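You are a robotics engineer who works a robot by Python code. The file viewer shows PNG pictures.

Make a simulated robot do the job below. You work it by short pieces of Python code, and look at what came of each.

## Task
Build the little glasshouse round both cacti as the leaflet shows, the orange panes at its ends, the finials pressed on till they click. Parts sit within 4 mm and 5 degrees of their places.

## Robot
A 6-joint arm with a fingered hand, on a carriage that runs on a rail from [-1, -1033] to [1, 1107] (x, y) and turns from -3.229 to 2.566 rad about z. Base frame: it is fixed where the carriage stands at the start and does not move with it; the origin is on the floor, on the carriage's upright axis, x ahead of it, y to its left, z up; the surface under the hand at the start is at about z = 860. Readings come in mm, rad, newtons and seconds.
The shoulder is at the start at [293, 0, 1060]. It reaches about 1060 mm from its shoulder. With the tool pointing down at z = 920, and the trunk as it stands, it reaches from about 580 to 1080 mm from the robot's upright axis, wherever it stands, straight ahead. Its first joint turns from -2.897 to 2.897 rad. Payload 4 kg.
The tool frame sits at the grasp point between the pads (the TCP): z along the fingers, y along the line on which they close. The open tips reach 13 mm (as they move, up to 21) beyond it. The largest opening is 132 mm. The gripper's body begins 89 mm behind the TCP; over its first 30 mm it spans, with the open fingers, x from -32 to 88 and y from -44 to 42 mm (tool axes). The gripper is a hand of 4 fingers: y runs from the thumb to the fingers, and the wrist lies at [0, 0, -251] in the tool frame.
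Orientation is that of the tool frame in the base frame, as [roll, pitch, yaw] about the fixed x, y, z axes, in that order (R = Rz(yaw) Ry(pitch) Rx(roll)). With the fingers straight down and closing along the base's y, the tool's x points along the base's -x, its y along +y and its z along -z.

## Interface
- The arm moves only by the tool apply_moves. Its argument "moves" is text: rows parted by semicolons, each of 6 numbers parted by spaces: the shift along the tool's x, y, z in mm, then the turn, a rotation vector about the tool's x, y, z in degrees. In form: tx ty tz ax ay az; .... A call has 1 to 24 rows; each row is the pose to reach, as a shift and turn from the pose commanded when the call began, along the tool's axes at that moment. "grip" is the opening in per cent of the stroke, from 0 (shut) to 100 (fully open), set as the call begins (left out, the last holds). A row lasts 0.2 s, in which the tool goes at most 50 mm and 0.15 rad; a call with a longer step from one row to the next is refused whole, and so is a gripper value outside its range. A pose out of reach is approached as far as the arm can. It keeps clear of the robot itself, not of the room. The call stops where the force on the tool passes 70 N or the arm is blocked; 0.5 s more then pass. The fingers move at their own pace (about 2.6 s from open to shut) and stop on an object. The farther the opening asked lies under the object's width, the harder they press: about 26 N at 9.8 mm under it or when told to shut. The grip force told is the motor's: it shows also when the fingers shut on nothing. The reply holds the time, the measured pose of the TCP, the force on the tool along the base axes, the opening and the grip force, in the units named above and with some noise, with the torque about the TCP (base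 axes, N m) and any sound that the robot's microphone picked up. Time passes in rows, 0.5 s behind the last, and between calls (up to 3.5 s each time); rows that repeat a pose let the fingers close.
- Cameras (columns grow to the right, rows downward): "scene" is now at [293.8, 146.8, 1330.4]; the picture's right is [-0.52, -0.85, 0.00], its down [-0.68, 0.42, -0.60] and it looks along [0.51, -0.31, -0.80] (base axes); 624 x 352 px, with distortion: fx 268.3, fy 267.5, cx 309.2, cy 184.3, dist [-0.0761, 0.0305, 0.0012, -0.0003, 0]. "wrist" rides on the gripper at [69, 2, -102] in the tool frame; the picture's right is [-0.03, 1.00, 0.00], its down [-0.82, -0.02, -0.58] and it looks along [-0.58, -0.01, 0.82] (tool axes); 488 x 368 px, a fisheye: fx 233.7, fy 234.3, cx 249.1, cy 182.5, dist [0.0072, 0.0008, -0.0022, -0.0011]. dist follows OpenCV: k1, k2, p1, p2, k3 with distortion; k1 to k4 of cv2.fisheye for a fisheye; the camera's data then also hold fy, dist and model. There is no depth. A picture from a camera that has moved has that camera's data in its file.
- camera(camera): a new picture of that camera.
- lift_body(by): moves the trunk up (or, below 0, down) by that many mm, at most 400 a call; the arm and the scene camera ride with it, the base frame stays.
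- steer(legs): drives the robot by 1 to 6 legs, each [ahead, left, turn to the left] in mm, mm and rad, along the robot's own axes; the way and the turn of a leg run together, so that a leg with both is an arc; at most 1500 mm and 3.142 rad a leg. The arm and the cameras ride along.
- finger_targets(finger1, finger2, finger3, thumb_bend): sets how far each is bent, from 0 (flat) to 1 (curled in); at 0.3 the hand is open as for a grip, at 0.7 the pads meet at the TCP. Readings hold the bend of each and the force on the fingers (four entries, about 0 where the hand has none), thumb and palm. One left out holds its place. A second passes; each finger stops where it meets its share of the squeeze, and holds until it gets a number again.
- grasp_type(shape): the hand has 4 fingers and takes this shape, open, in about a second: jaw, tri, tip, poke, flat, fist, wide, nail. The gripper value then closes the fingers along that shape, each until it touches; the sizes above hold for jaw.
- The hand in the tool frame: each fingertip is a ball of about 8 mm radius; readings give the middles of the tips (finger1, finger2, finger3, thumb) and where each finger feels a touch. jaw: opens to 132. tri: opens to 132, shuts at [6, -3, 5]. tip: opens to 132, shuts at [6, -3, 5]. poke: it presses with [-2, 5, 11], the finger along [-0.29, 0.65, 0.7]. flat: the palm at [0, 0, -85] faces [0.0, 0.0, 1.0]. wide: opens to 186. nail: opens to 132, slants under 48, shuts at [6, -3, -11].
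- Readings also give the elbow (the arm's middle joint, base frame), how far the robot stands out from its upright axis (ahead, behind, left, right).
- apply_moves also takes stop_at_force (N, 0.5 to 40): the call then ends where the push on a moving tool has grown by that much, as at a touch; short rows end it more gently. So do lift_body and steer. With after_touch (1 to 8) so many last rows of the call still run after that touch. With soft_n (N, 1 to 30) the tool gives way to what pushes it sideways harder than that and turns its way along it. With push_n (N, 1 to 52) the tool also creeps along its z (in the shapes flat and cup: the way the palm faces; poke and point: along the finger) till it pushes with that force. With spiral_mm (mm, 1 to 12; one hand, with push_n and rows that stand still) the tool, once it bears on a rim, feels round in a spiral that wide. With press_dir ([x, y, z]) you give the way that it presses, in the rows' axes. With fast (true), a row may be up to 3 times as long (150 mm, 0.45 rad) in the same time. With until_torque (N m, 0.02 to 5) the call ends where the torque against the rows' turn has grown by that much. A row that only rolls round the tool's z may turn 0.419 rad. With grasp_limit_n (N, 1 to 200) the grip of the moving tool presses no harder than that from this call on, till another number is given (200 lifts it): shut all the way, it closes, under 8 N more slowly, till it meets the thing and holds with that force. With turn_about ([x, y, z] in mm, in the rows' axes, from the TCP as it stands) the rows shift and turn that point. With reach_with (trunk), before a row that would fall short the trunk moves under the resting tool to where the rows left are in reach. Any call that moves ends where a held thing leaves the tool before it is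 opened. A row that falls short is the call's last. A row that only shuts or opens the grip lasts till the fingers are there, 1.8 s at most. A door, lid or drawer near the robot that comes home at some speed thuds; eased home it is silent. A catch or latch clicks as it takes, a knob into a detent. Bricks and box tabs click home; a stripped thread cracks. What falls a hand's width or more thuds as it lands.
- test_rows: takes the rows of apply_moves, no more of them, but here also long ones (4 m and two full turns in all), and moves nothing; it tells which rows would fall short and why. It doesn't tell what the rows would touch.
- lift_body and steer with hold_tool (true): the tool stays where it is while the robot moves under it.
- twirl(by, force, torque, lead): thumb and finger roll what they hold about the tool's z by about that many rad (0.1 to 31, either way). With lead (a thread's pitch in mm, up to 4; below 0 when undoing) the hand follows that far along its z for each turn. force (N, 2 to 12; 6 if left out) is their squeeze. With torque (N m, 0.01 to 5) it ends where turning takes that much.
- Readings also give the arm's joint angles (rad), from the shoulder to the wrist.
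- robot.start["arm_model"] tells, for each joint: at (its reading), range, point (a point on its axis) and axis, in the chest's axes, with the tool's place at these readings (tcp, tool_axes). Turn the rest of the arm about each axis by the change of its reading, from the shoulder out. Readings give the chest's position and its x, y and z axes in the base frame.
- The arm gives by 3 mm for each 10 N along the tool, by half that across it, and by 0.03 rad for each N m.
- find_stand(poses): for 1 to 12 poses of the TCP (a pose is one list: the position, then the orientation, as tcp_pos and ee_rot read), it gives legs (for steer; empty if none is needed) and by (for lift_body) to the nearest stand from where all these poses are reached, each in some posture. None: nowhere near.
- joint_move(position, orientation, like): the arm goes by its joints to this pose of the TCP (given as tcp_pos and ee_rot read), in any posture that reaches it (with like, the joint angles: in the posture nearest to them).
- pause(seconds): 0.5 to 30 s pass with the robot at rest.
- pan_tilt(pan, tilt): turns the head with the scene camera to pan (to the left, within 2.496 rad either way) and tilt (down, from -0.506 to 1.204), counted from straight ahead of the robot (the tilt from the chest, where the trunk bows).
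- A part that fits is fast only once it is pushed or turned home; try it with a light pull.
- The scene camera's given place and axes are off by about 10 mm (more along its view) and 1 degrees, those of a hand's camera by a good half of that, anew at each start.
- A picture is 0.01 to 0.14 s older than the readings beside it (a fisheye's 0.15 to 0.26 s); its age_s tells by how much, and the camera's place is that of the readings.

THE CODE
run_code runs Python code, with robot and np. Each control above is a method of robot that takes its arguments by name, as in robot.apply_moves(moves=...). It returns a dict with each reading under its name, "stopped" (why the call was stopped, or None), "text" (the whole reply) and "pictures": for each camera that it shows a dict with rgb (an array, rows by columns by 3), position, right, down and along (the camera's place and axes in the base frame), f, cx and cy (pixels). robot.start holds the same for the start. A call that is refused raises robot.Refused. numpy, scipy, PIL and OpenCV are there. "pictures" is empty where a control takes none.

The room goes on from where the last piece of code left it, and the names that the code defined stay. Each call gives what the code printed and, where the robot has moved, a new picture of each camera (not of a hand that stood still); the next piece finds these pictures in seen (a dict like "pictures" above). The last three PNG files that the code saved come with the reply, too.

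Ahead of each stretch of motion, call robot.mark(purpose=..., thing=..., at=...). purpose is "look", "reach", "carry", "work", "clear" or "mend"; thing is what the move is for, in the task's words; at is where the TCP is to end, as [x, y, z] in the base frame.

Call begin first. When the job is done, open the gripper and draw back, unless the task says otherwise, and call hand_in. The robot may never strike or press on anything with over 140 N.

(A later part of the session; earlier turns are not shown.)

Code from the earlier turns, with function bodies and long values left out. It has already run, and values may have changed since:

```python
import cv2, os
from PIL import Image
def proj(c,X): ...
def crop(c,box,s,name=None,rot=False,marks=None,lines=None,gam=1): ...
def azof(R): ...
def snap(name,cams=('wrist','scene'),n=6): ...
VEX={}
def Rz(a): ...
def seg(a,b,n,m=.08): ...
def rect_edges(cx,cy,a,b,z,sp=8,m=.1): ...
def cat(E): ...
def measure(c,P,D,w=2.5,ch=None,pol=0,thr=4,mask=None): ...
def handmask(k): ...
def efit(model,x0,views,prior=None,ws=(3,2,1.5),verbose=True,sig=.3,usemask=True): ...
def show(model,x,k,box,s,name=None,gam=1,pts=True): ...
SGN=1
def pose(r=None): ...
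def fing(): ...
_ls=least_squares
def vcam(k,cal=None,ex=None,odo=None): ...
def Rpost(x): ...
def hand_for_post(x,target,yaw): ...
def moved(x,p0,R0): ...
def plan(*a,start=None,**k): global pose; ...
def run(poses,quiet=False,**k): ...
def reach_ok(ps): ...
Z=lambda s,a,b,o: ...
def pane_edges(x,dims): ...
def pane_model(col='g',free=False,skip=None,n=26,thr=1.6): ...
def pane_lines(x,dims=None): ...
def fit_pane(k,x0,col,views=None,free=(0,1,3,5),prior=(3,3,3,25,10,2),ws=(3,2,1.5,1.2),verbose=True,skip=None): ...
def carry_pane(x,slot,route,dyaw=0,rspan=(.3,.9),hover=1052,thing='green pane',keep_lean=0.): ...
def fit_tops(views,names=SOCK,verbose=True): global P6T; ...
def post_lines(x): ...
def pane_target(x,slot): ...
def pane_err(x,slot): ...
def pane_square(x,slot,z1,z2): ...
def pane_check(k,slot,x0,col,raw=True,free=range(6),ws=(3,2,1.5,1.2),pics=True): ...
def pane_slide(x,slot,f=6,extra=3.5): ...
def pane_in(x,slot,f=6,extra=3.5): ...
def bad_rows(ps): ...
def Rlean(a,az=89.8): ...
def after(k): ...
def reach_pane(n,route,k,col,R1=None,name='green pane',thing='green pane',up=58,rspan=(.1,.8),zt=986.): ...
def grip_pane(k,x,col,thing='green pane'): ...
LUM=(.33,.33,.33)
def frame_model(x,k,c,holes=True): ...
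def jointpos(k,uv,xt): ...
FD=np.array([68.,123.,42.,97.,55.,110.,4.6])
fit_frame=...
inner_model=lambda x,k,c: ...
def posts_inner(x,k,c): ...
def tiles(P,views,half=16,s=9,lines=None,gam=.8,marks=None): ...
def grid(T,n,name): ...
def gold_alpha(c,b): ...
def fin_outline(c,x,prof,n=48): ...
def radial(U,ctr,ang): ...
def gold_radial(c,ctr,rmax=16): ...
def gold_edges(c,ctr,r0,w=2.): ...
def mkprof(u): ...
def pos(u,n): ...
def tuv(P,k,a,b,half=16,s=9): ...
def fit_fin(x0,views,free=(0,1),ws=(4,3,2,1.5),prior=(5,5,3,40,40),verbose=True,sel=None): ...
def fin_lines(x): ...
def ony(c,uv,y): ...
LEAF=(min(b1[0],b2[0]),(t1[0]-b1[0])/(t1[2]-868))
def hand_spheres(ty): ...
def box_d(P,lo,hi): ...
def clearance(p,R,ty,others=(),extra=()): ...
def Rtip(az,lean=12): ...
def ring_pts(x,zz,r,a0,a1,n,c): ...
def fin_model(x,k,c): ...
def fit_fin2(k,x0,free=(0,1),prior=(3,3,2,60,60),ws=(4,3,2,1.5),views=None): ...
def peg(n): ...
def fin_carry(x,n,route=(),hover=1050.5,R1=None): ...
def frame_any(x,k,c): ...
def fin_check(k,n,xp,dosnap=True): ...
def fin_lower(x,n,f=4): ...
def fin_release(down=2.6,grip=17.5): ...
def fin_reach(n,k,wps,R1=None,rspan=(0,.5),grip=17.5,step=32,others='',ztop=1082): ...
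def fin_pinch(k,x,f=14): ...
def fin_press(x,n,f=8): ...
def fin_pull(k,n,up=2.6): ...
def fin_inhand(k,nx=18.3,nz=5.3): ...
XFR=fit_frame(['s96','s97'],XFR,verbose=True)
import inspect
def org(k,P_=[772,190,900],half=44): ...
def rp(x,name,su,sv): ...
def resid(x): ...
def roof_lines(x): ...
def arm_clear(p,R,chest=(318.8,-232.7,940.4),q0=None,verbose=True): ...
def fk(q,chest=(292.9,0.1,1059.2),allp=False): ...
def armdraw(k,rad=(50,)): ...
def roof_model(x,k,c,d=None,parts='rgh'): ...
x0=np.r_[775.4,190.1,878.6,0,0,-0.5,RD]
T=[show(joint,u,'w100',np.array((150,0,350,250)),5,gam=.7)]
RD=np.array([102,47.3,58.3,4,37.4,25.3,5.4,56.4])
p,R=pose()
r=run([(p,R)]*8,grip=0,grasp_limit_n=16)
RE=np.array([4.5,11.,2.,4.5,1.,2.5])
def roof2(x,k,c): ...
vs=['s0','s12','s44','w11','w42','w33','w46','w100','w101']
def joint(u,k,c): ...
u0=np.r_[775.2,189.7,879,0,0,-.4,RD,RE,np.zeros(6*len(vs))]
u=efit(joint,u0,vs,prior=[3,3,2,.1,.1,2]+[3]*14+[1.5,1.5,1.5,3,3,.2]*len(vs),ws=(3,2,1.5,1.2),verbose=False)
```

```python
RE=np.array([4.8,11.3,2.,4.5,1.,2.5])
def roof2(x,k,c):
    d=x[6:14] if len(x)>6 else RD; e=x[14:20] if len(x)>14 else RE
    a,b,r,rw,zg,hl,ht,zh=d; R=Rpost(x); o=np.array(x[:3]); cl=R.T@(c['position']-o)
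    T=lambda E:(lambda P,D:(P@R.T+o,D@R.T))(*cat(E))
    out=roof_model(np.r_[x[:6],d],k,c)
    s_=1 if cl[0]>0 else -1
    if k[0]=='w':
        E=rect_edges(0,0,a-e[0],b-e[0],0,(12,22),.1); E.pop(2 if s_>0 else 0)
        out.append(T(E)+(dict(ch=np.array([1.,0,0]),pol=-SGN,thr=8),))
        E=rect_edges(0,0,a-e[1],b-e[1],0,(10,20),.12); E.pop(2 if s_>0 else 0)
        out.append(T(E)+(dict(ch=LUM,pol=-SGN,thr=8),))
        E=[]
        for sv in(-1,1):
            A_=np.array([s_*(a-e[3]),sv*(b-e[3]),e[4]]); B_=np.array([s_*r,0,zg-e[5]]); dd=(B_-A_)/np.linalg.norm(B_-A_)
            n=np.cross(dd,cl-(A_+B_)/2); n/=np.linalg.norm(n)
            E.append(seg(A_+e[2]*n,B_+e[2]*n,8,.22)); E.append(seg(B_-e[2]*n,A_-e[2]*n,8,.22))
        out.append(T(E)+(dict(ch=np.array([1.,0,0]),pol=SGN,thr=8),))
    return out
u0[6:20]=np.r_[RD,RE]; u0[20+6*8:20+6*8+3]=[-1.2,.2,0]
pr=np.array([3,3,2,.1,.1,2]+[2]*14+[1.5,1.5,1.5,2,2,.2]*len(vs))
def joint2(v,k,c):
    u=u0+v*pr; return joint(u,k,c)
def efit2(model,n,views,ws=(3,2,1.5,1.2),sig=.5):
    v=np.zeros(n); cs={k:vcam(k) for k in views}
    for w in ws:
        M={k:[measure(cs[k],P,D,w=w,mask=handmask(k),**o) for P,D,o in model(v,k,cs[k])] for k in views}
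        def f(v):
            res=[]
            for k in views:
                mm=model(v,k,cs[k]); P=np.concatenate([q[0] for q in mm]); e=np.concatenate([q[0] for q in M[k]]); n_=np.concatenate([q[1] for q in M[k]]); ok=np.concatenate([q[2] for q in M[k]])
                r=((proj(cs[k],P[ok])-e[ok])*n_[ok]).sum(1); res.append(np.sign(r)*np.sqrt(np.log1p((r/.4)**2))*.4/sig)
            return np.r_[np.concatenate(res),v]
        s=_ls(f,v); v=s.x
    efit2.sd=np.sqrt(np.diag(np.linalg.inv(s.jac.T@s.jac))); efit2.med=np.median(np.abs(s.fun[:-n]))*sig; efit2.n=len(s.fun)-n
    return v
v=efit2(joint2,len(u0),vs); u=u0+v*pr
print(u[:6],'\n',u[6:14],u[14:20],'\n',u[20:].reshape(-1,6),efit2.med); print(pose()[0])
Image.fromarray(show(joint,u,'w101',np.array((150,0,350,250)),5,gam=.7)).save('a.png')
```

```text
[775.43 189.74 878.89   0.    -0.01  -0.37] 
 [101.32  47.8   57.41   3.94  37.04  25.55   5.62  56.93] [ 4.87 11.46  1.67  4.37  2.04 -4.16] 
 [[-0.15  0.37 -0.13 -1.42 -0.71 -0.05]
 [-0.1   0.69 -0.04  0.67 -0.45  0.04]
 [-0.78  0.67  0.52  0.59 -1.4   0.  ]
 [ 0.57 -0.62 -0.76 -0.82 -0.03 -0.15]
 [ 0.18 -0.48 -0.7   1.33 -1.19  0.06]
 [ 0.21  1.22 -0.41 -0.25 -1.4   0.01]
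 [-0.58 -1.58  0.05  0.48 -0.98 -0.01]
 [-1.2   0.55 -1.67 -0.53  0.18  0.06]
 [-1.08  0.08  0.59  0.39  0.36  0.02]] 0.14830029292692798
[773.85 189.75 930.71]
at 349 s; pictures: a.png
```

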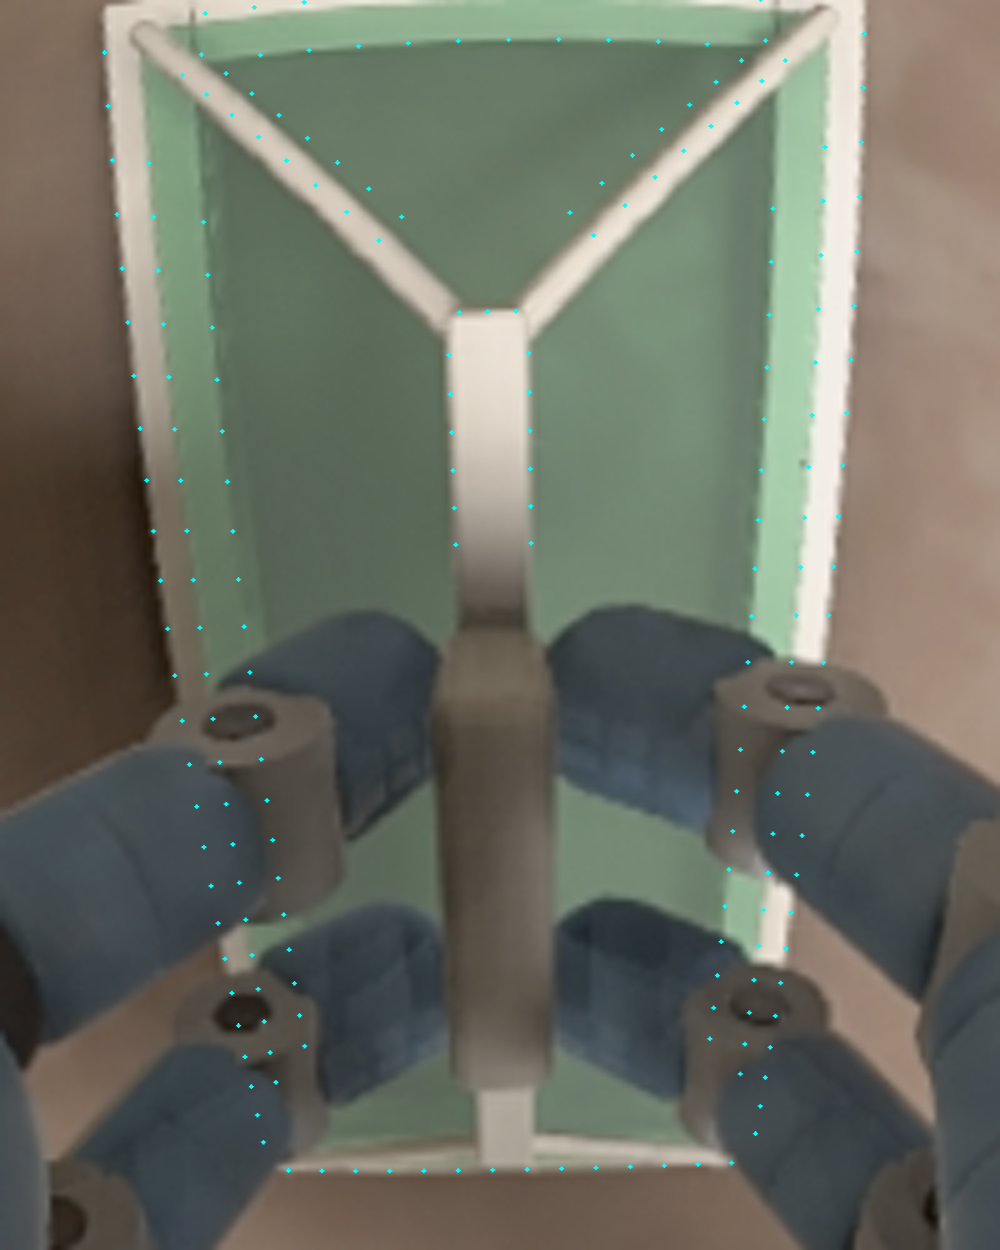

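```python
src=inspect.getsource(roof2).replace("out.append(T(E)+(dict(ch=np.array([1.,0,0]),pol=SGN,thr=8),))","out.append(T(E)+(dict(ch=np.array([1.,0,0]),pol=-SGN,thr=8),))")
exec(src)
v=efit2(joint2,len(u0),vs); u=u0+v*pr
print(u[:6],'\n',u[6:14],u[14:20],'\n',u[20:].reshape(-1,6)[-2:],efit2.med)
RD=u[6:14].copy(); RE=u[14:20].copy()
xr=u[:6]+u[20:].reshape(-1,6)[-1]; pR0,RR0=pose(); print('roof',xr,'in hand',RR0.T@(xr[:3]-pR0))
Image.fromarray(show(roof2,xr,'w101',np.array((150,0,350,250)),4,gam=.7)).save('a.png')
yawT=90+XFR[5]
p1,R1=hand_for_post(xr,[XFR[0],XFR[1],1079],yawT)
p,R=pose()
ps=[(p+[0,0,7],R),(p+[0,0,22],R)]
ps+=plan([p+[-4,-4,60],[700,105,1150],p1+[8,14,18],p1],R1,step=40,astep=.12,rnd=[30,60,12],rspan=(.03,.9),hold=2,start=ps[-1])
print(len(ps),reach_ok(ps))
def roof_pts(x):
    a,b=RD[:2]; Pn=np.concatenate([np.linspace(A_,B_,25) for A_,B_ in [((a,b,-4),(a,-b,-4)),((a,-b,-4),(-a,-b,-4)),((-a,-b,-4),(-a,b,-4)),((-a,b,-4),(a,b,-4))]])
    Pn=np.r_[Pn,Pn*[.95,.87,1]+[0,0,-6.5]]
    return Pn@Rpost(x).T+x[:3]
boxes=[(np.array([474.,-310,868]),np.array([611.,-62,1035]))]+[(np.array([X_-8,Y_-8,1034.]),np.array([X_+8,Y_+8,1062.])) for X_ in(487,597) for Y_ in(-295,-75)]+[(np.array([X_-4,-190,1034.]),np.array([X_+4,-181,1046.])) for X_ in(487,597)]
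for pp,RRq in ps:
    C_=RRq@RR0.T; Pn=(roof_pts(xr)-pR0)@C_.T+pp
    dh=min(box_d(Pn,lo,hi).min() for lo,hi in boxes)
    dl=np.hypot(np.maximum((LEAF[0]+LEAF[1]*(Pn[:,2]-868)-Pn[:,0])/np.hypot(1,LEAF[1]),0),np.maximum(Pn[:,1]-60,0)).min()
    print(np.round(pp),round(azof(RRq)),'house %.0f leaflet %.0f'%(dh,dl))
```

```text
[775.38 189.73 878.89  -0.    -0.01  -0.36] 
 [101.33  47.79  57.43   3.95  36.95  25.47   5.61  56.96] [ 4.87 11.44  0.4   5.67 -1.42  0.36] 
 [[-1.16  0.59 -1.66 -0.63  0.11  0.01]
 [-1.05  0.11  0.57  0.2   0.36 -0.02]] 0.1488850299900416
roof [774.32 189.84 879.46   0.2    0.35  -0.38] in hand [ 0.54 -0.09 51.25]
20 True
[774. 190. 938.] 360 house 214 leaflet 81
[774. 190. 953.] 360 house 214 leaflet 81
[771. 187. 976.] 1 house 209 leaflet 80
[ 762.  176. 1009.] 8 house 186 leaflet 73
[ 748.  161. 1040.] 15 house 160 leaflet 68
[ 735.  145. 1070.] 21 house 135 leaflet 69
[ 721.  130. 1101.] 28 house 112 leaflet 76
[ 706.  110. 1128.] 35 house 93 leaflet 85
[ 689.   83. 1145.] 42 house 68 leaflet 93
[ 671.   51. 1150.] 49 house 45 leaflet 104
[ 653.   19. 1149.] 56 house 26 leaflet 119
[ 636.  -13. 1149.] 63 house 28 leaflet 139
[ 618.  -46. 1149.] 70 house 33 leaflet 162
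[ 601.  -78. 1149.] 76 house 37 leaflet 186
[ 583. -110. 1149.] 83 house 34 leaflet 211
[ 566. -143. 1148.] 90 house 25 leaflet 236
[ 548. -176. 1142.] 90 house 18 leaflet 249
[ 542. -186. 1130.] 90 house 10 leaflet 248
[ 542. -186. 1130.] 90 house 10 leaflet 248
[ 542. -186. 1130.] 90 house 10 leaflet 248
at 349 s; pictures: scene, wrist, a.png
```

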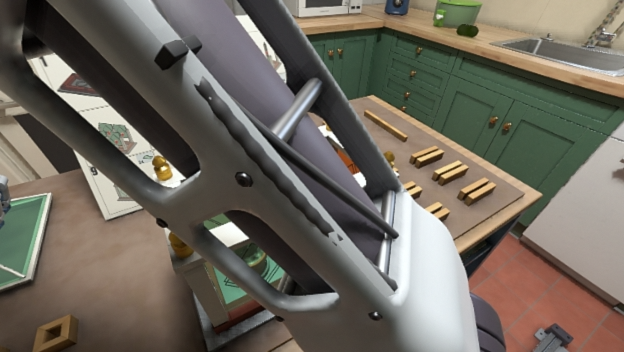

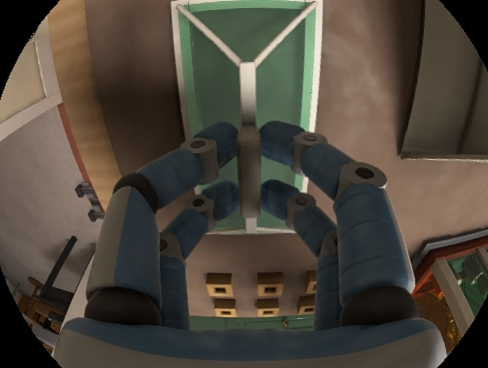

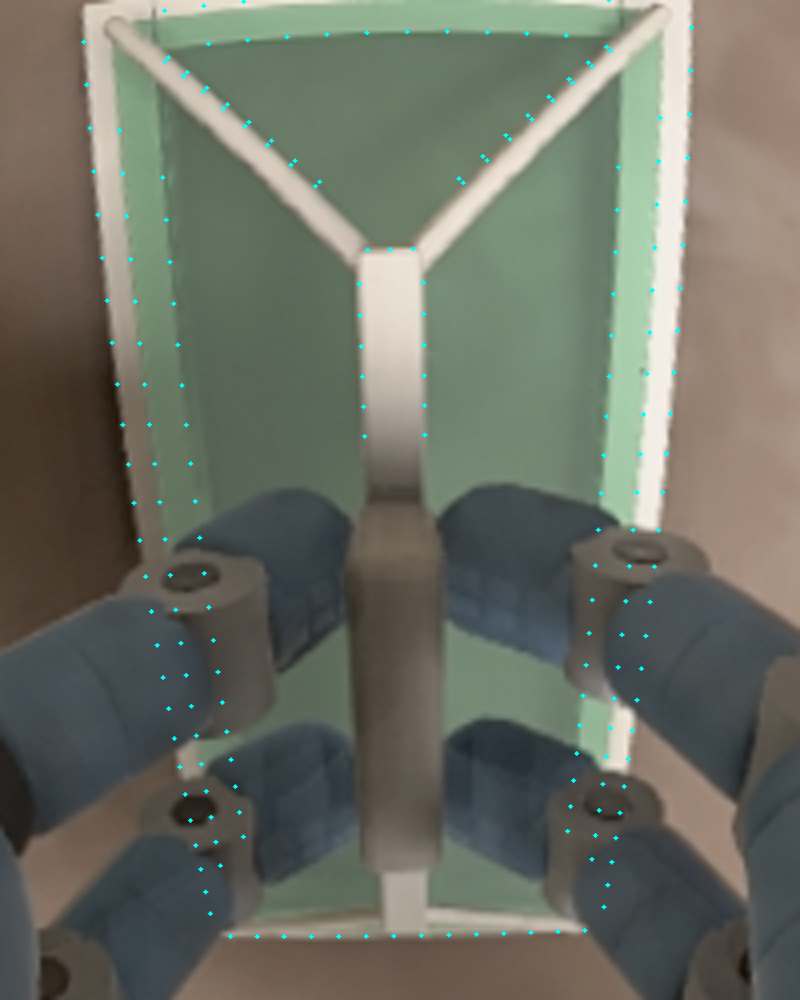

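```python
_roof2=roof2
def roof2(x,k,c):
    o=_roof2(x,k,c); return o[:-1] if k[0]=='w' else o
robot.mark(purpose='carry',thing='roof',at=list(p1))
r=run(ps); fing()
snap('102'); VEX['s102']=VEX['s50']
xp=moved(xr,pR0,RR0); print(xp)
a_=show(roof2,xp,'w102',np.array((110,0,400,290)),4,gam=.8); Image.fromarray(a_).save('a.png')
b_=show(roof2,xp,'s102',np.array((130,20,430,300)),5,gam=.8); Image.fromarray(b_).save('b.png')
```

```text
t 353.1 tcp [ 543.46 -185.64 1129.32] az 90.45 tilt [-1.9, -3.1] F [-0.4, 0.2, -2.0] T [0.02, 0.02, -0.02] gap 9.0 gf 15.6 stop None
    mean force: [-0.21, -0.35, -2.11]
    touch: [[18.0, 5.5, 3.7], [-17.7, 5.9, 5.2], [-17.2, -5.6, 5.4], [19.3, -6.4, 4.9]]
   tips [[17.2, 11.8, 4.3], [-17.7, 11.1, 5.7], [-18.8, -11.6, 4.0], [19.6, -10.9, 5.0]] ff [13.6, 13.8, 13.9, 0.0, 13.5, 0.0] bend [0.69, 0.69, 0.68, 0.67]
[ 543.27 -185.26 1078.07    1.57    1.82   90.54]
at 353 s; pictures: scene, wrist, a.png, b.png
```

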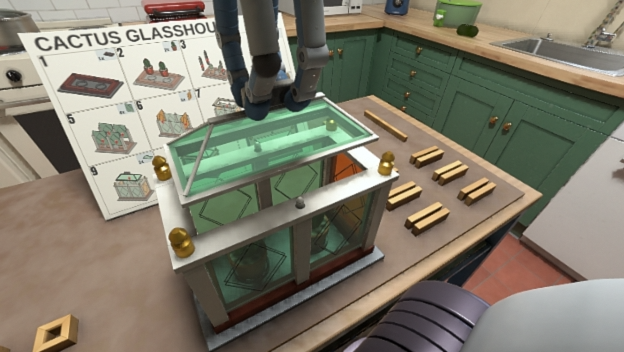

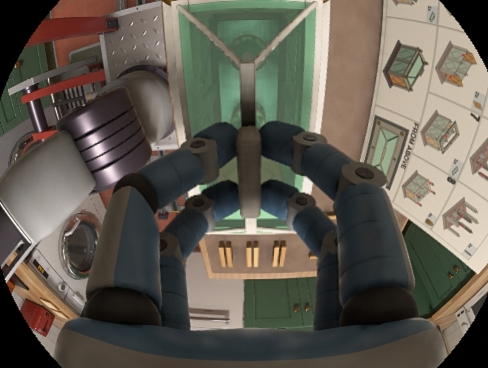

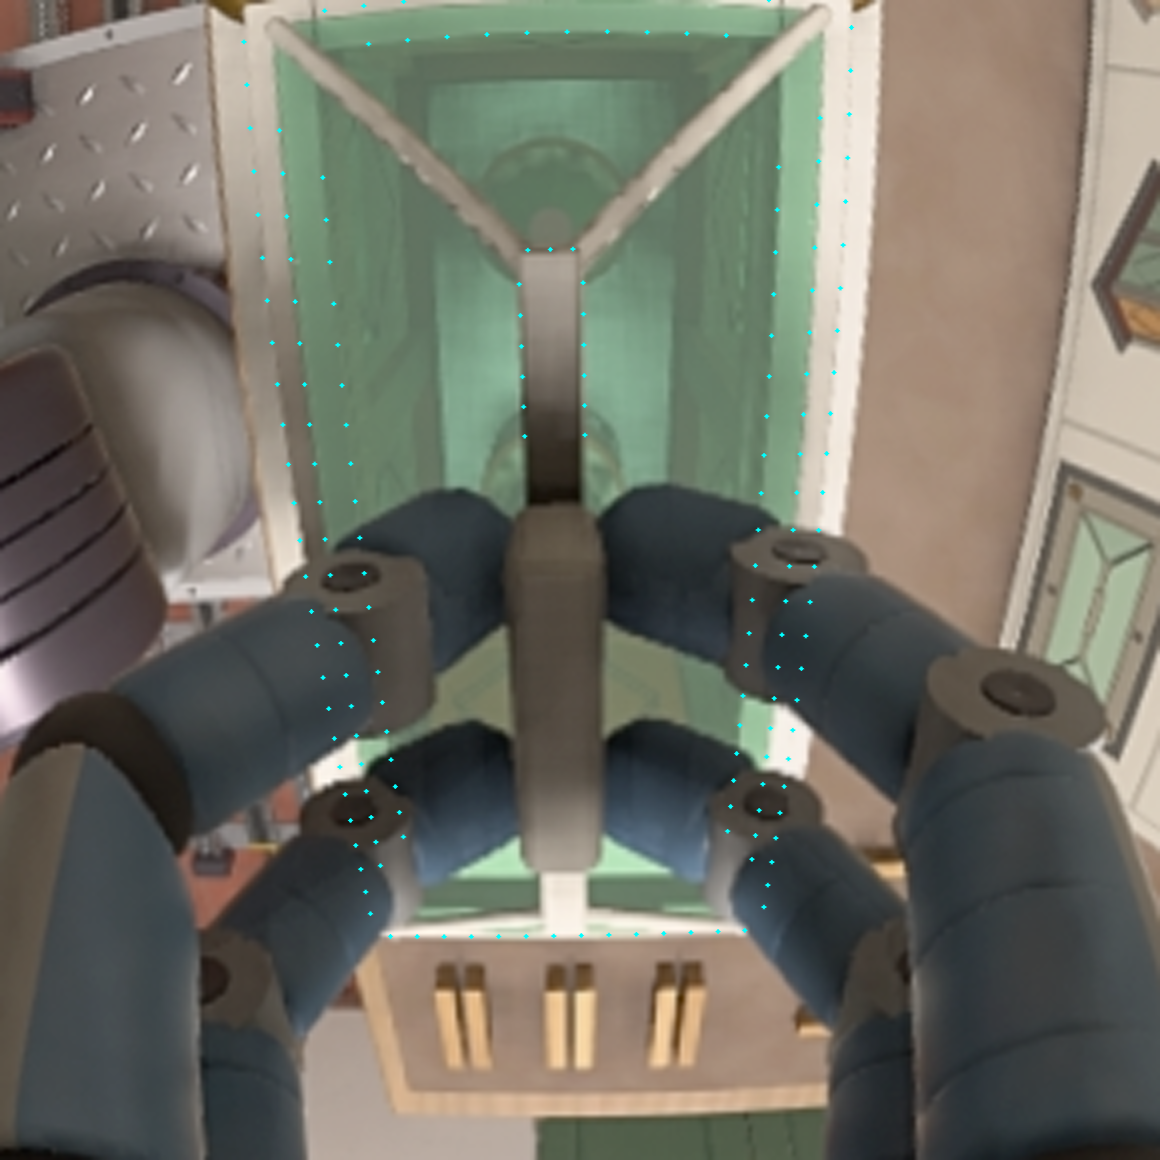

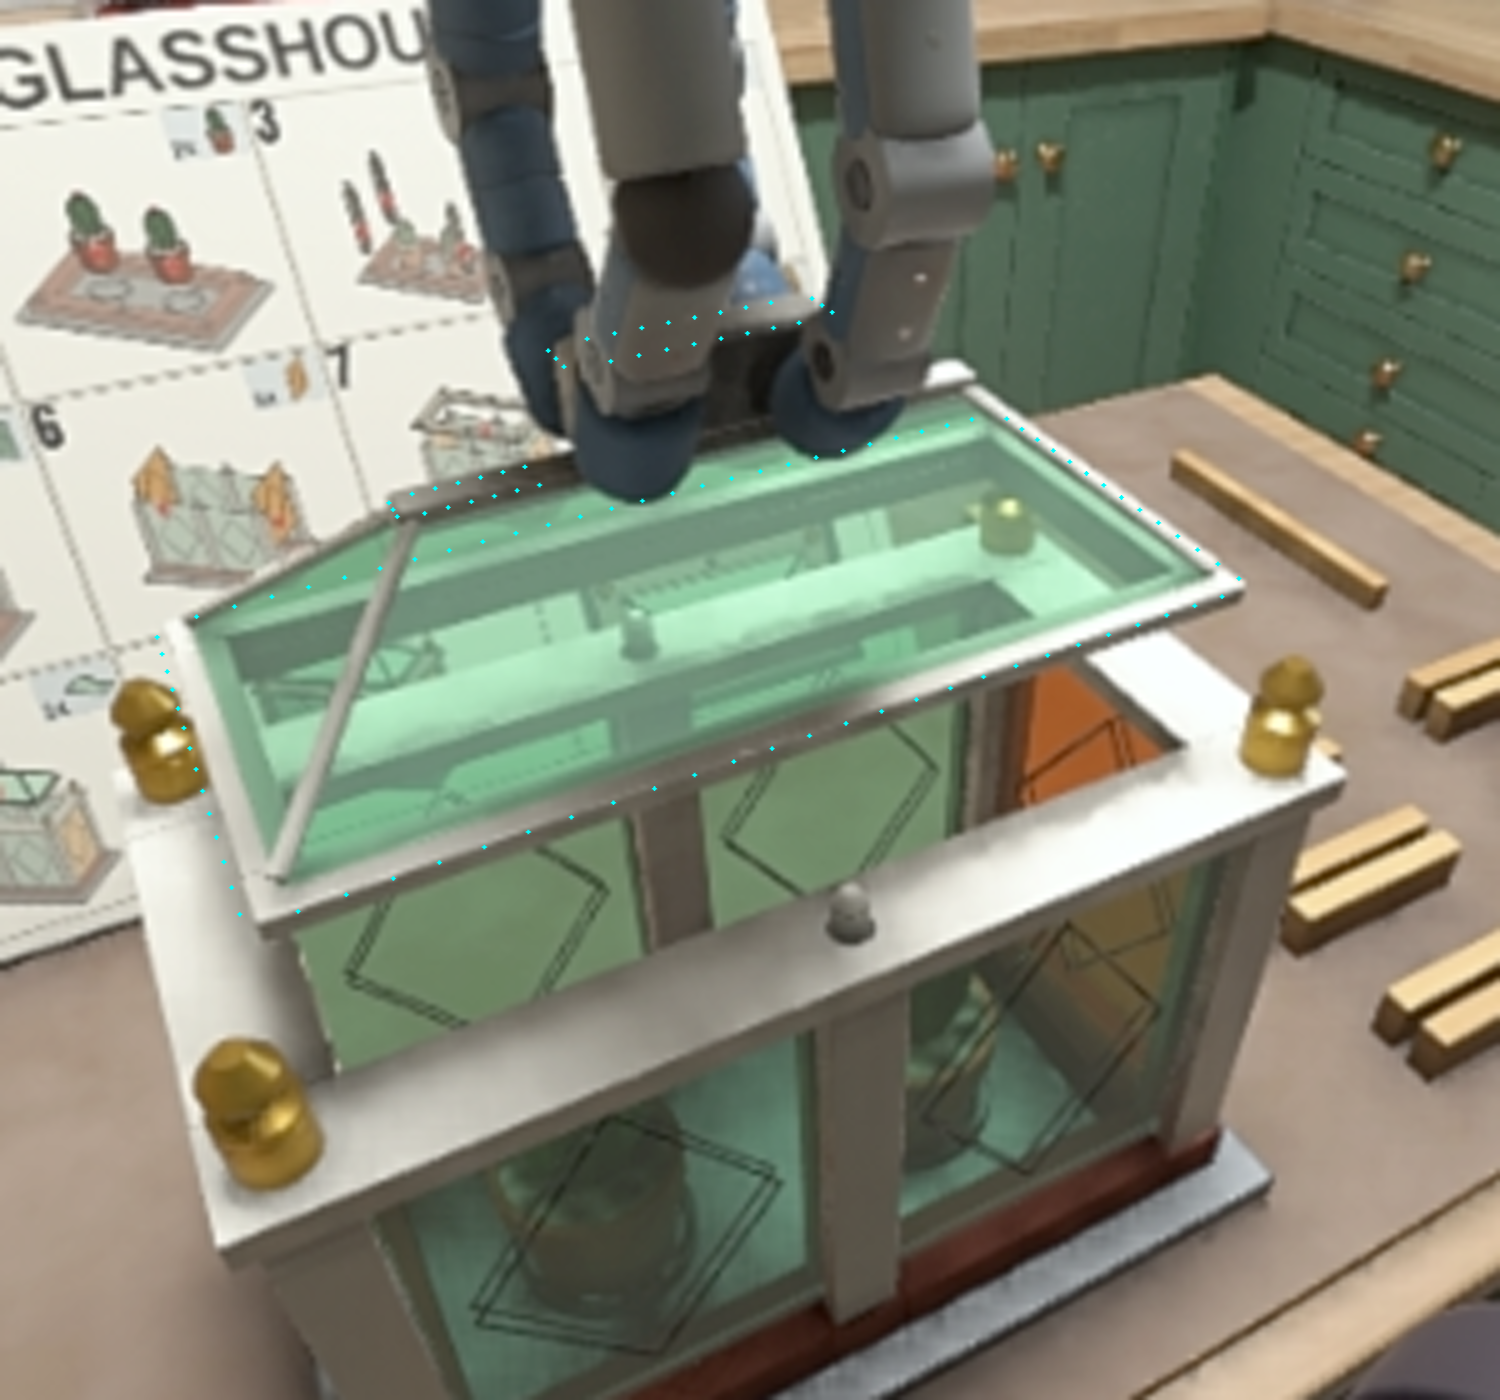

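```python
cS=vcam('s102'); box=(130,20)
def rl(x,l): return Rpost(x)@np.array(l,float)+x[:3]
a,b,r_,rw,zg,hl,ht,zh=RD
# roof local: +x -> world +y (left), +y -> world -x (near)
pts=[((a,b,0),262,921),((-a,b,0),1243,586),((a,-b,0),164,625),((r_,rw,zg),395,521),((r_,-rw,zg),386,495),((-r_,rw,zg),975,374),((-r_,-rw,zg),960,357)]
f=lambda x:np.r_[np.concatenate([proj(cS,rl(x,l)[None])[0]-Z(5,u_,v_,box) for l,u_,v_ in pts])/.4,(x-xp)/[3,3,3,8,8,.7]]
s=_ls(f,xp); xs=s.x; print('scene pts',xs,np.round(s.fun[:-6]*.4,1))
xf_=fit_frame(['s102'],XFR,free=[0,1,2,3,4,5],prior=(1,1,.5,3,3,.3),ws=(2,1.5,1.2))
print('XFR',XFR,'FD',FD)
im=crop(cS,(130,20,430,300),5,gam=.8,lines=[[rl(xs,l) for l in [(a,b,0),(a,-b,0),(-a,-b,0),(-a,b,0),(a,b,0)]],[rl(xs,l) for l in [(r_,rw,zg),(r_,-rw,zg),(-r_,-rw,zg),(-r_,rw,zg),(r_,rw,zg)]]]+[[rl(xf_,(sx*FD[i],sy*FD[i+1],0)) for sx,sy in[(1,1),(1,-1),(-1,-1),(-1,1),(1,1)]] for i in(0,2)],name='b.png')
im=crop(vcam('w102'),(150,0,350,260),5,gam=.8,lines=[[rl(xf_,(sx*FD[i],sy*FD[i+1],0)) for sx,sy in[(1,1),(1,-1),(-1,-1),(-1,1),(1,1)]] for i in(0,2)],name='a.png')
```

```text
scene pts [ 545.84 -186.84 1077.74  -12.68   13.87   90.35] [-1.5  0.7  1.2 -1.4 -0.3 -0.7  1.7 -0.7  1.1  0.5 -0.5  0.5 -1.6  1. ]
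fit [ 542.32 -185.85 1033.82   -3.82   -0.34    0.17] 
 sd [0.17 0.09 0.16 1.11 1.43 0.08] n 155 med px 0.09
XFR [ 542.09 -185.29 1033.88   -2.16   -0.8     0.28] FD [ 68.  123.   42.   97.   55.  110.    4.6]
at 353 s; pictures: b.png, a.png
```

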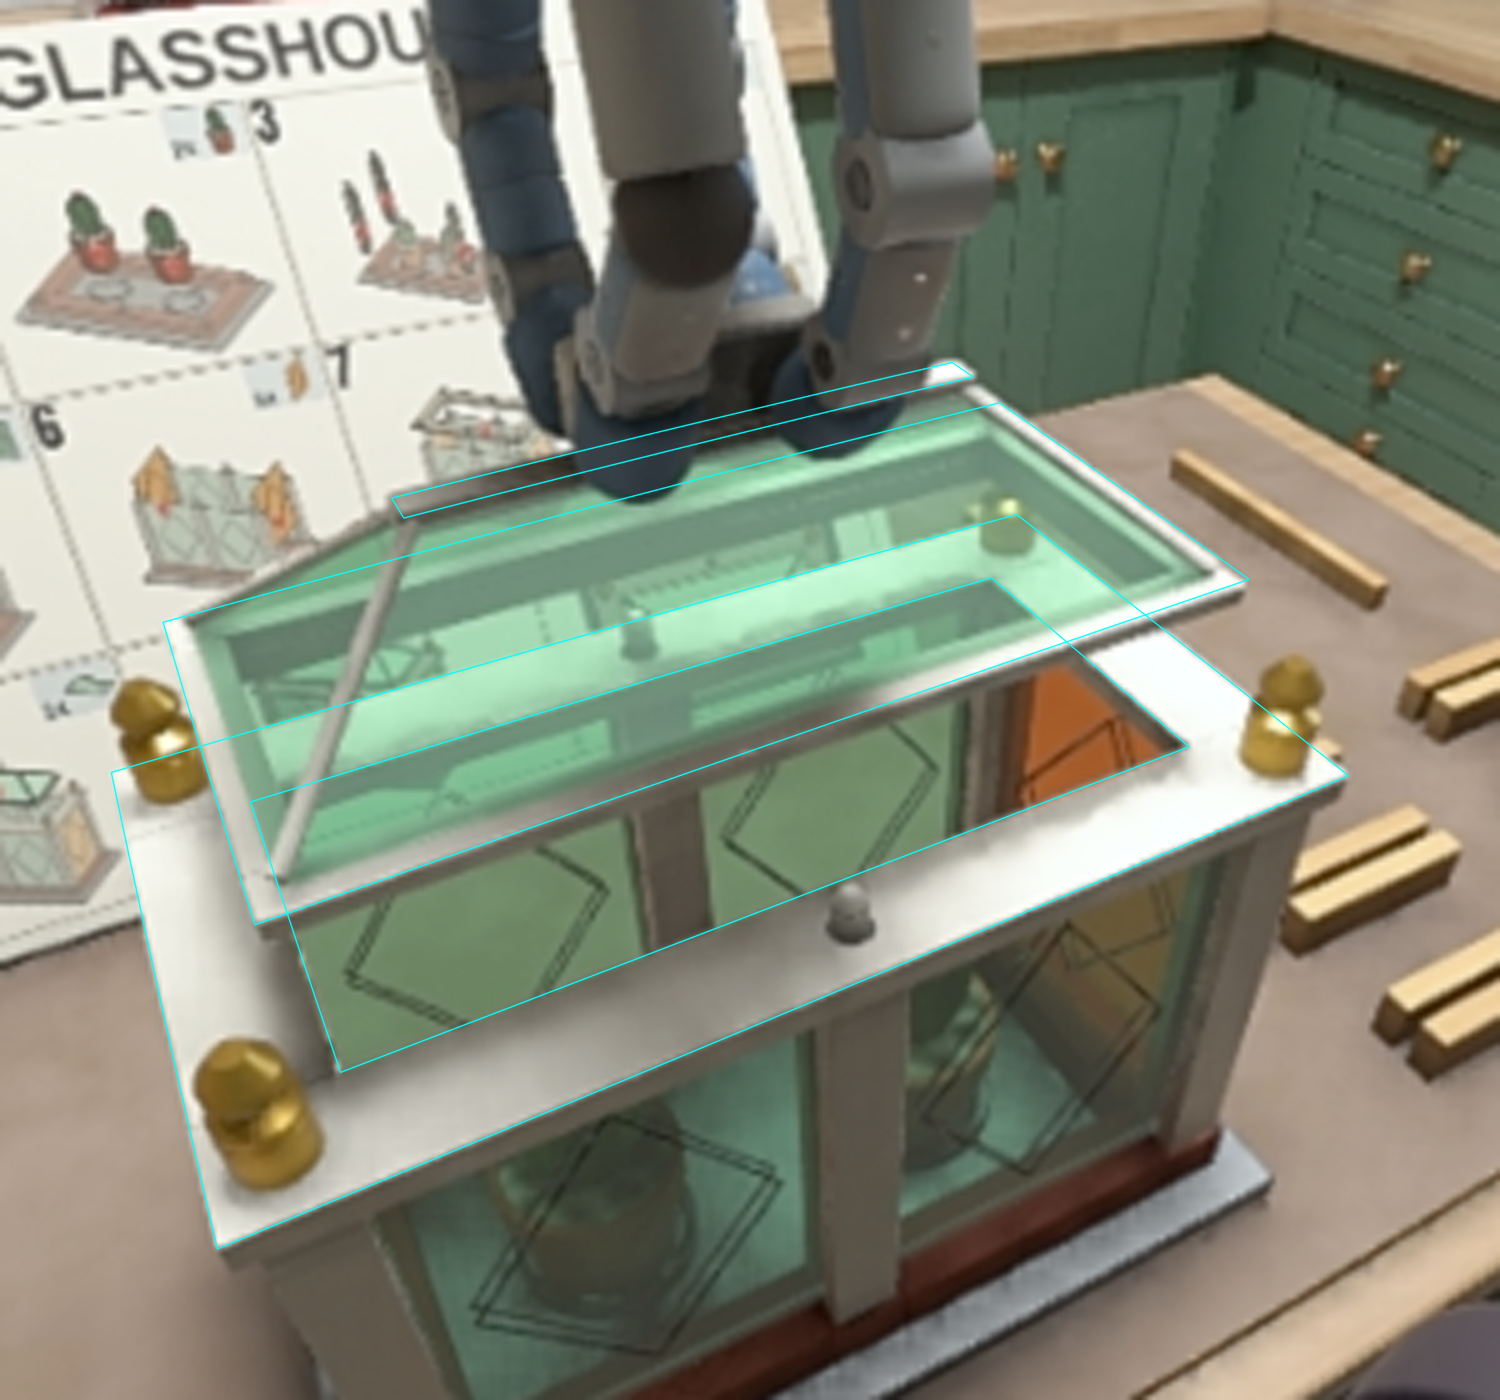

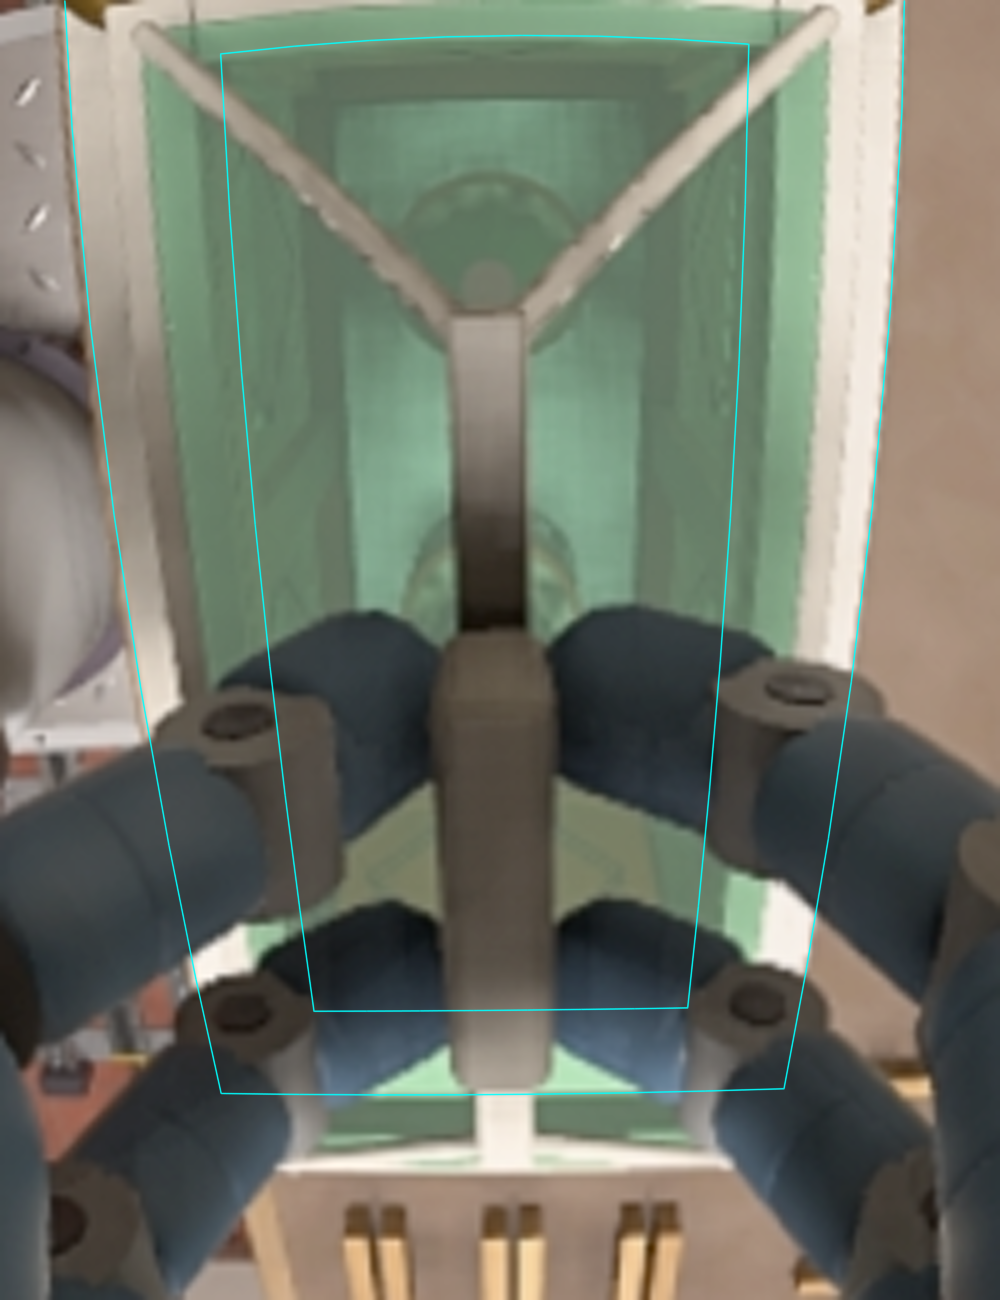

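```python
def roofS(x,c,d):
    a,b,r,rw,zg,hl,ht,zh=d; R=Rpost(x); o=np.array(x[:3]); T=lambda E:(lambda P,D:(P@R.T+o,D@R.T))(*cat(E))
    E=rect_edges(0,0,a,b,0,(14,30),.04)   # 0:+x(left) 1:+y(near) 2:-x(right) 3:-y(far)
    out=[T([E[0],E[1]])+(dict(ch=LUM,pol=SGN,thr=6),)]
    out.append(T([seg((-a,b,0),(-a,b-25,0),5,.1)])+(dict(ch=LUM,pol=SGN,thr=6),))
    E=rect_edges(0,0,a-RE[0],b-RE[0],0,(12,26),.12)
    out.append(T([E[0],E[1]])+(dict(ch=np.array([1.,-.8,0]),pol=-SGN,thr=5),))
    return out
def frameW(xf_,c):
    R=Rpost(xf_); o=np.array(xf_[:3]); T=lambda E:(lambda P,D:(P@R.T+o,D@R.T))(*cat(E))
    return [T([seg((68,-20,0),(68,100,0),20,0),seg((-68,100,0),(-68,-20,0),20,0),seg((68,-70,0),(68,-55,0),3,0),seg((-68,-55,0),(-68,-70,0),3,0)])+(dict(ch=np.array([0,0,1.]),pol=SGN,thr=8),),
            T([seg((-25,-123,0),(-12,-123,0),4,0),seg((12,-123,0),(25,-123,0),4,0)])+(dict(ch=LUM,pol=SGN,thr=8),)]
def roof_fit(k,x0,xfr,pts=(),box=(130,20),sc0=.99,ssc=.01,ws=(3,2,1.5,1.2),sig=.6):
    pr=np.r_[3,3,3,8,8,.7, ssc, 2,2,2,4,4,4]; v=np.zeros(13); cS=vcam('s'+k)
    def parts(v):
        u=v*pr; x=x0+u[:6]; d=RD*(sc0+u[6]); cW=vcam('w'+k,ex=u[7:])
        return x,d,[(cS,None,roofS(x,cS,d)),(cW,handmask('w'+k),roof2(np.r_[x,d],'w'+k,cW)[1:]+frameW(xfr,cW)+[ (lambda P,D:(P@Rpost(x).T+x[:3],D@Rpost(x).T))(*seg((-d[0],35,0),(-d[0],-35,0),10,0))+(dict(ch=LUM,pol=SGN,thr=8),)])]
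    for w in ws:
        M=[[measure(c,P,D,w=w,mask=m,**o) for P,D,o in mm] for c,m,mm in parts(v)[2]]
        def f(v):
            x,d,pp=parts(v); res=[]
            for (c,m,mm),Mk in zip(pp,M):
                for (P,D,o),(e,n,ok) in zip(mm,Mk):
                    r=((proj(c,P[ok])-e[ok])*n[ok]).sum(1) if ok.any() else np.zeros(0); res.append(np.sign(r)*np.sqrt(np.log1p((r/.4)**2))*.4/sig)
            for l,u_,v_ in pts: res.append((proj(cS,rl(x,np.array(l)*d[0]/RD[0])[None])[0]-Z(5,u_,v_,box))/.6)
            return np.r_[np.concatenate(res),v]
        s=_ls(f,v); v=s.x
    x,d,pp=parts(v); sd=np.sqrt(np.diag(np.linalg.inv(s.jac.T@s.jac)))*pr
    print('roof',x,'sd',sd[:7],'\n scale',d[0]/RD[0],d,'\n cam',(v*pr)[7:],[[int(q[2].sum()) for q in Mk] for Mk in M],'med %.2f'%(sig*np.median(np.abs(s.fun[:-13]))))
    for (c,m,mm),bx,nm in zip(pp,[(130,20,430,300),(150,0,350,260)],['b.png','a.png']):
        im=crop(c,bx,5,gam=.8)
        for P,D,o in mm:
            for u in (proj(c,P)-bx[:2]+.5)*5-.5: cv2.circle(im,(int(round(u[0]*16)),int(round(u[1]*16))),28,(255,0,255),-1,cv2.LINE_AA,4)
        Image.fromarray(im).save(nm)
    return x,d
x102,d102=roof_fit('102',np.r_[544,-186.8,1078.5,0,0,90.4],xf_,pts)
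print('frame',xf_,'pred',xp)
```

```text
roof [ 544.02 -186.2  1078.61   -9.91    9.99   90.41] sd [0.27 0.2  0.3  4.97 2.41 0.15 0.  ] 
 scale 0.9923321035803921 [100.55  47.42  56.99   3.92  36.66  25.28   5.56  56.52] 
 cam [0.07 0.74 0.11 1.41 1.18 0.5 ] [[41, 5, 38], [4, 13, 11, 37, 5, 9]] med 0.25
frame [ 542.32 -185.85 1033.82   -3.82   -0.34    0.17] pred [ 543.27 -185.26 1078.07    1.57    1.82   90.54]
at 353 s; pictures: b.png, a.png
```

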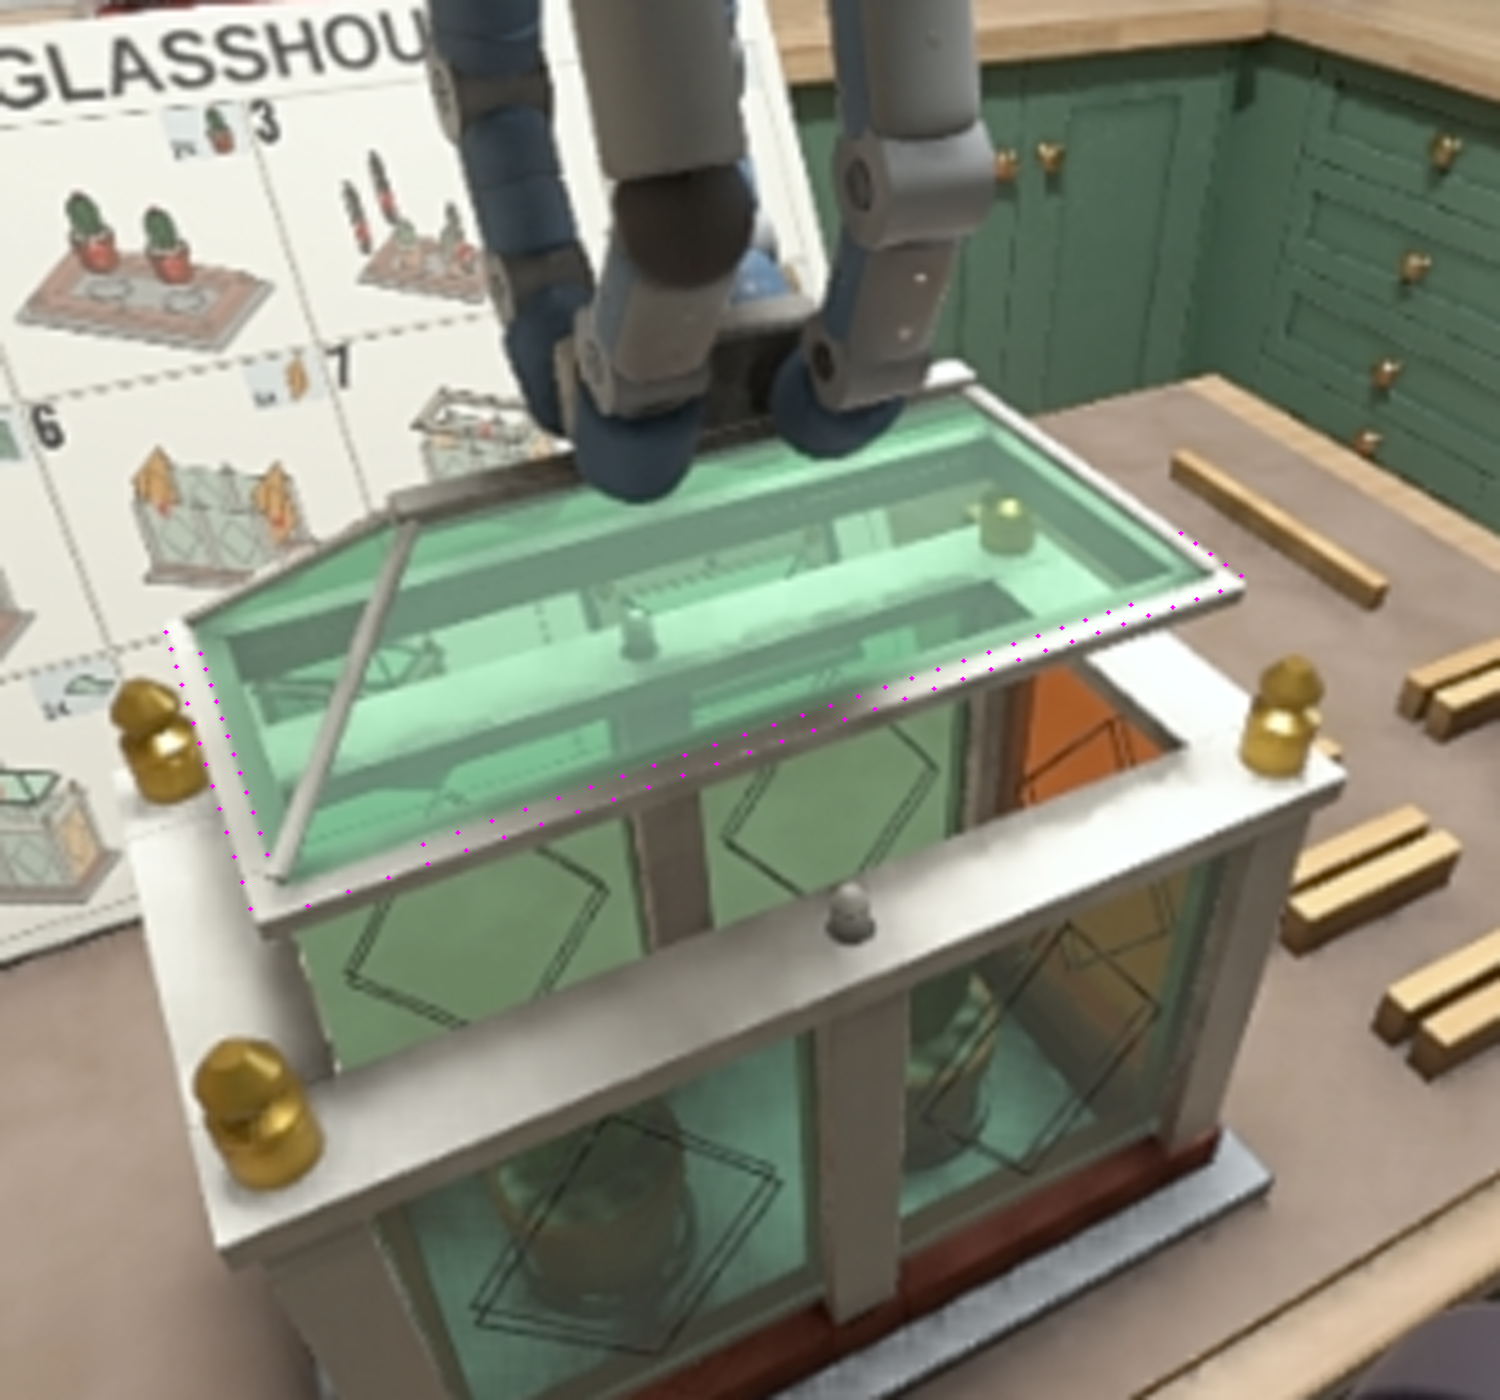

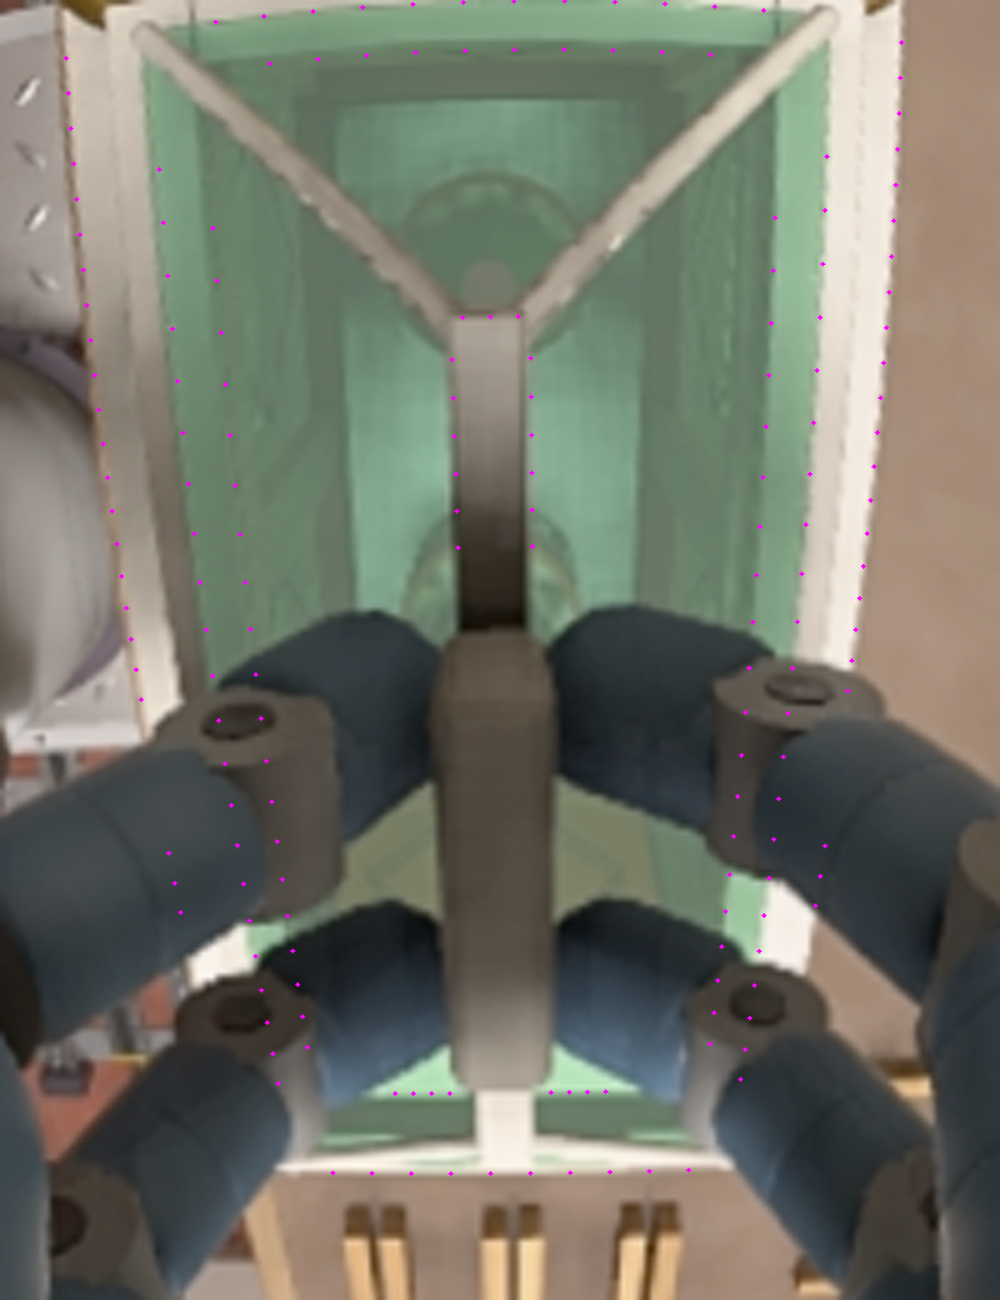

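```python
p,R=pose(); pR1,RR1=p.copy(),R.copy()
xnow=np.r_[543.8,-186.1,1078.8,-3,4,90.42]
Rn=Rz(-.22)@R; pn=p+[-1.4,.3,0]
ps=[(pn-[0,0,d],Rn) for d in (4,12,20,27,32,36,39,42,44)]
robot.mark(purpose='carry',thing='roof',at=list(pn-[0,0,41]))
r=run(ps,stop_at_force=4); fing()
snap('103'); VEX['s103']=VEX['s50']
xp=moved(xnow,pR1,RR1); print(xp)
crop(vcam('s103'),(130,60,430,320),5,'b.png',gam=.9); crop(vcam('w103'),(130,0,370,260),5,'a.png',gam=.9)
```

```text
t 355.9 tcp [ 541.77 -185.37 1088.58] az 90.24 tilt [-1.3, -2.4] F [-0.2, -0.8, 0.9] T [0.02, -0.05, 0.01] gap 9.0 gf 16.0 stop stopped in row 9: the force on the tool changed by as much as was asked; the commanded pose now lies on the row's line, as far along as the tool got
    touch: [[17.7, 6.3, 3.6], [-18.5, 5.5, 5.1], [-18.5, -6.2, 5.0], [18.9, -6.1, 5.6]]
    stopped in row 9: the force on the tool changed by as much as was asked; the commanded pose now lies on the row's line, as far along as the tool got
   tips [[17.2, 11.8, 4.3], [-17.7, 11.1, 5.7], [-18.8, -11.6, 4.0], [19.6, -10.9, 5.0]] ff [13.9, 13.9, 14.0, 0.0, 13.8, 0.1] bend [0.69, 0.69, 0.68, 0.67]
[ 542.15 -185.8  1038.05   -3.63    3.38   90.21]
at 356 s; pictures: scene, wrist, b.png, a.png
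```

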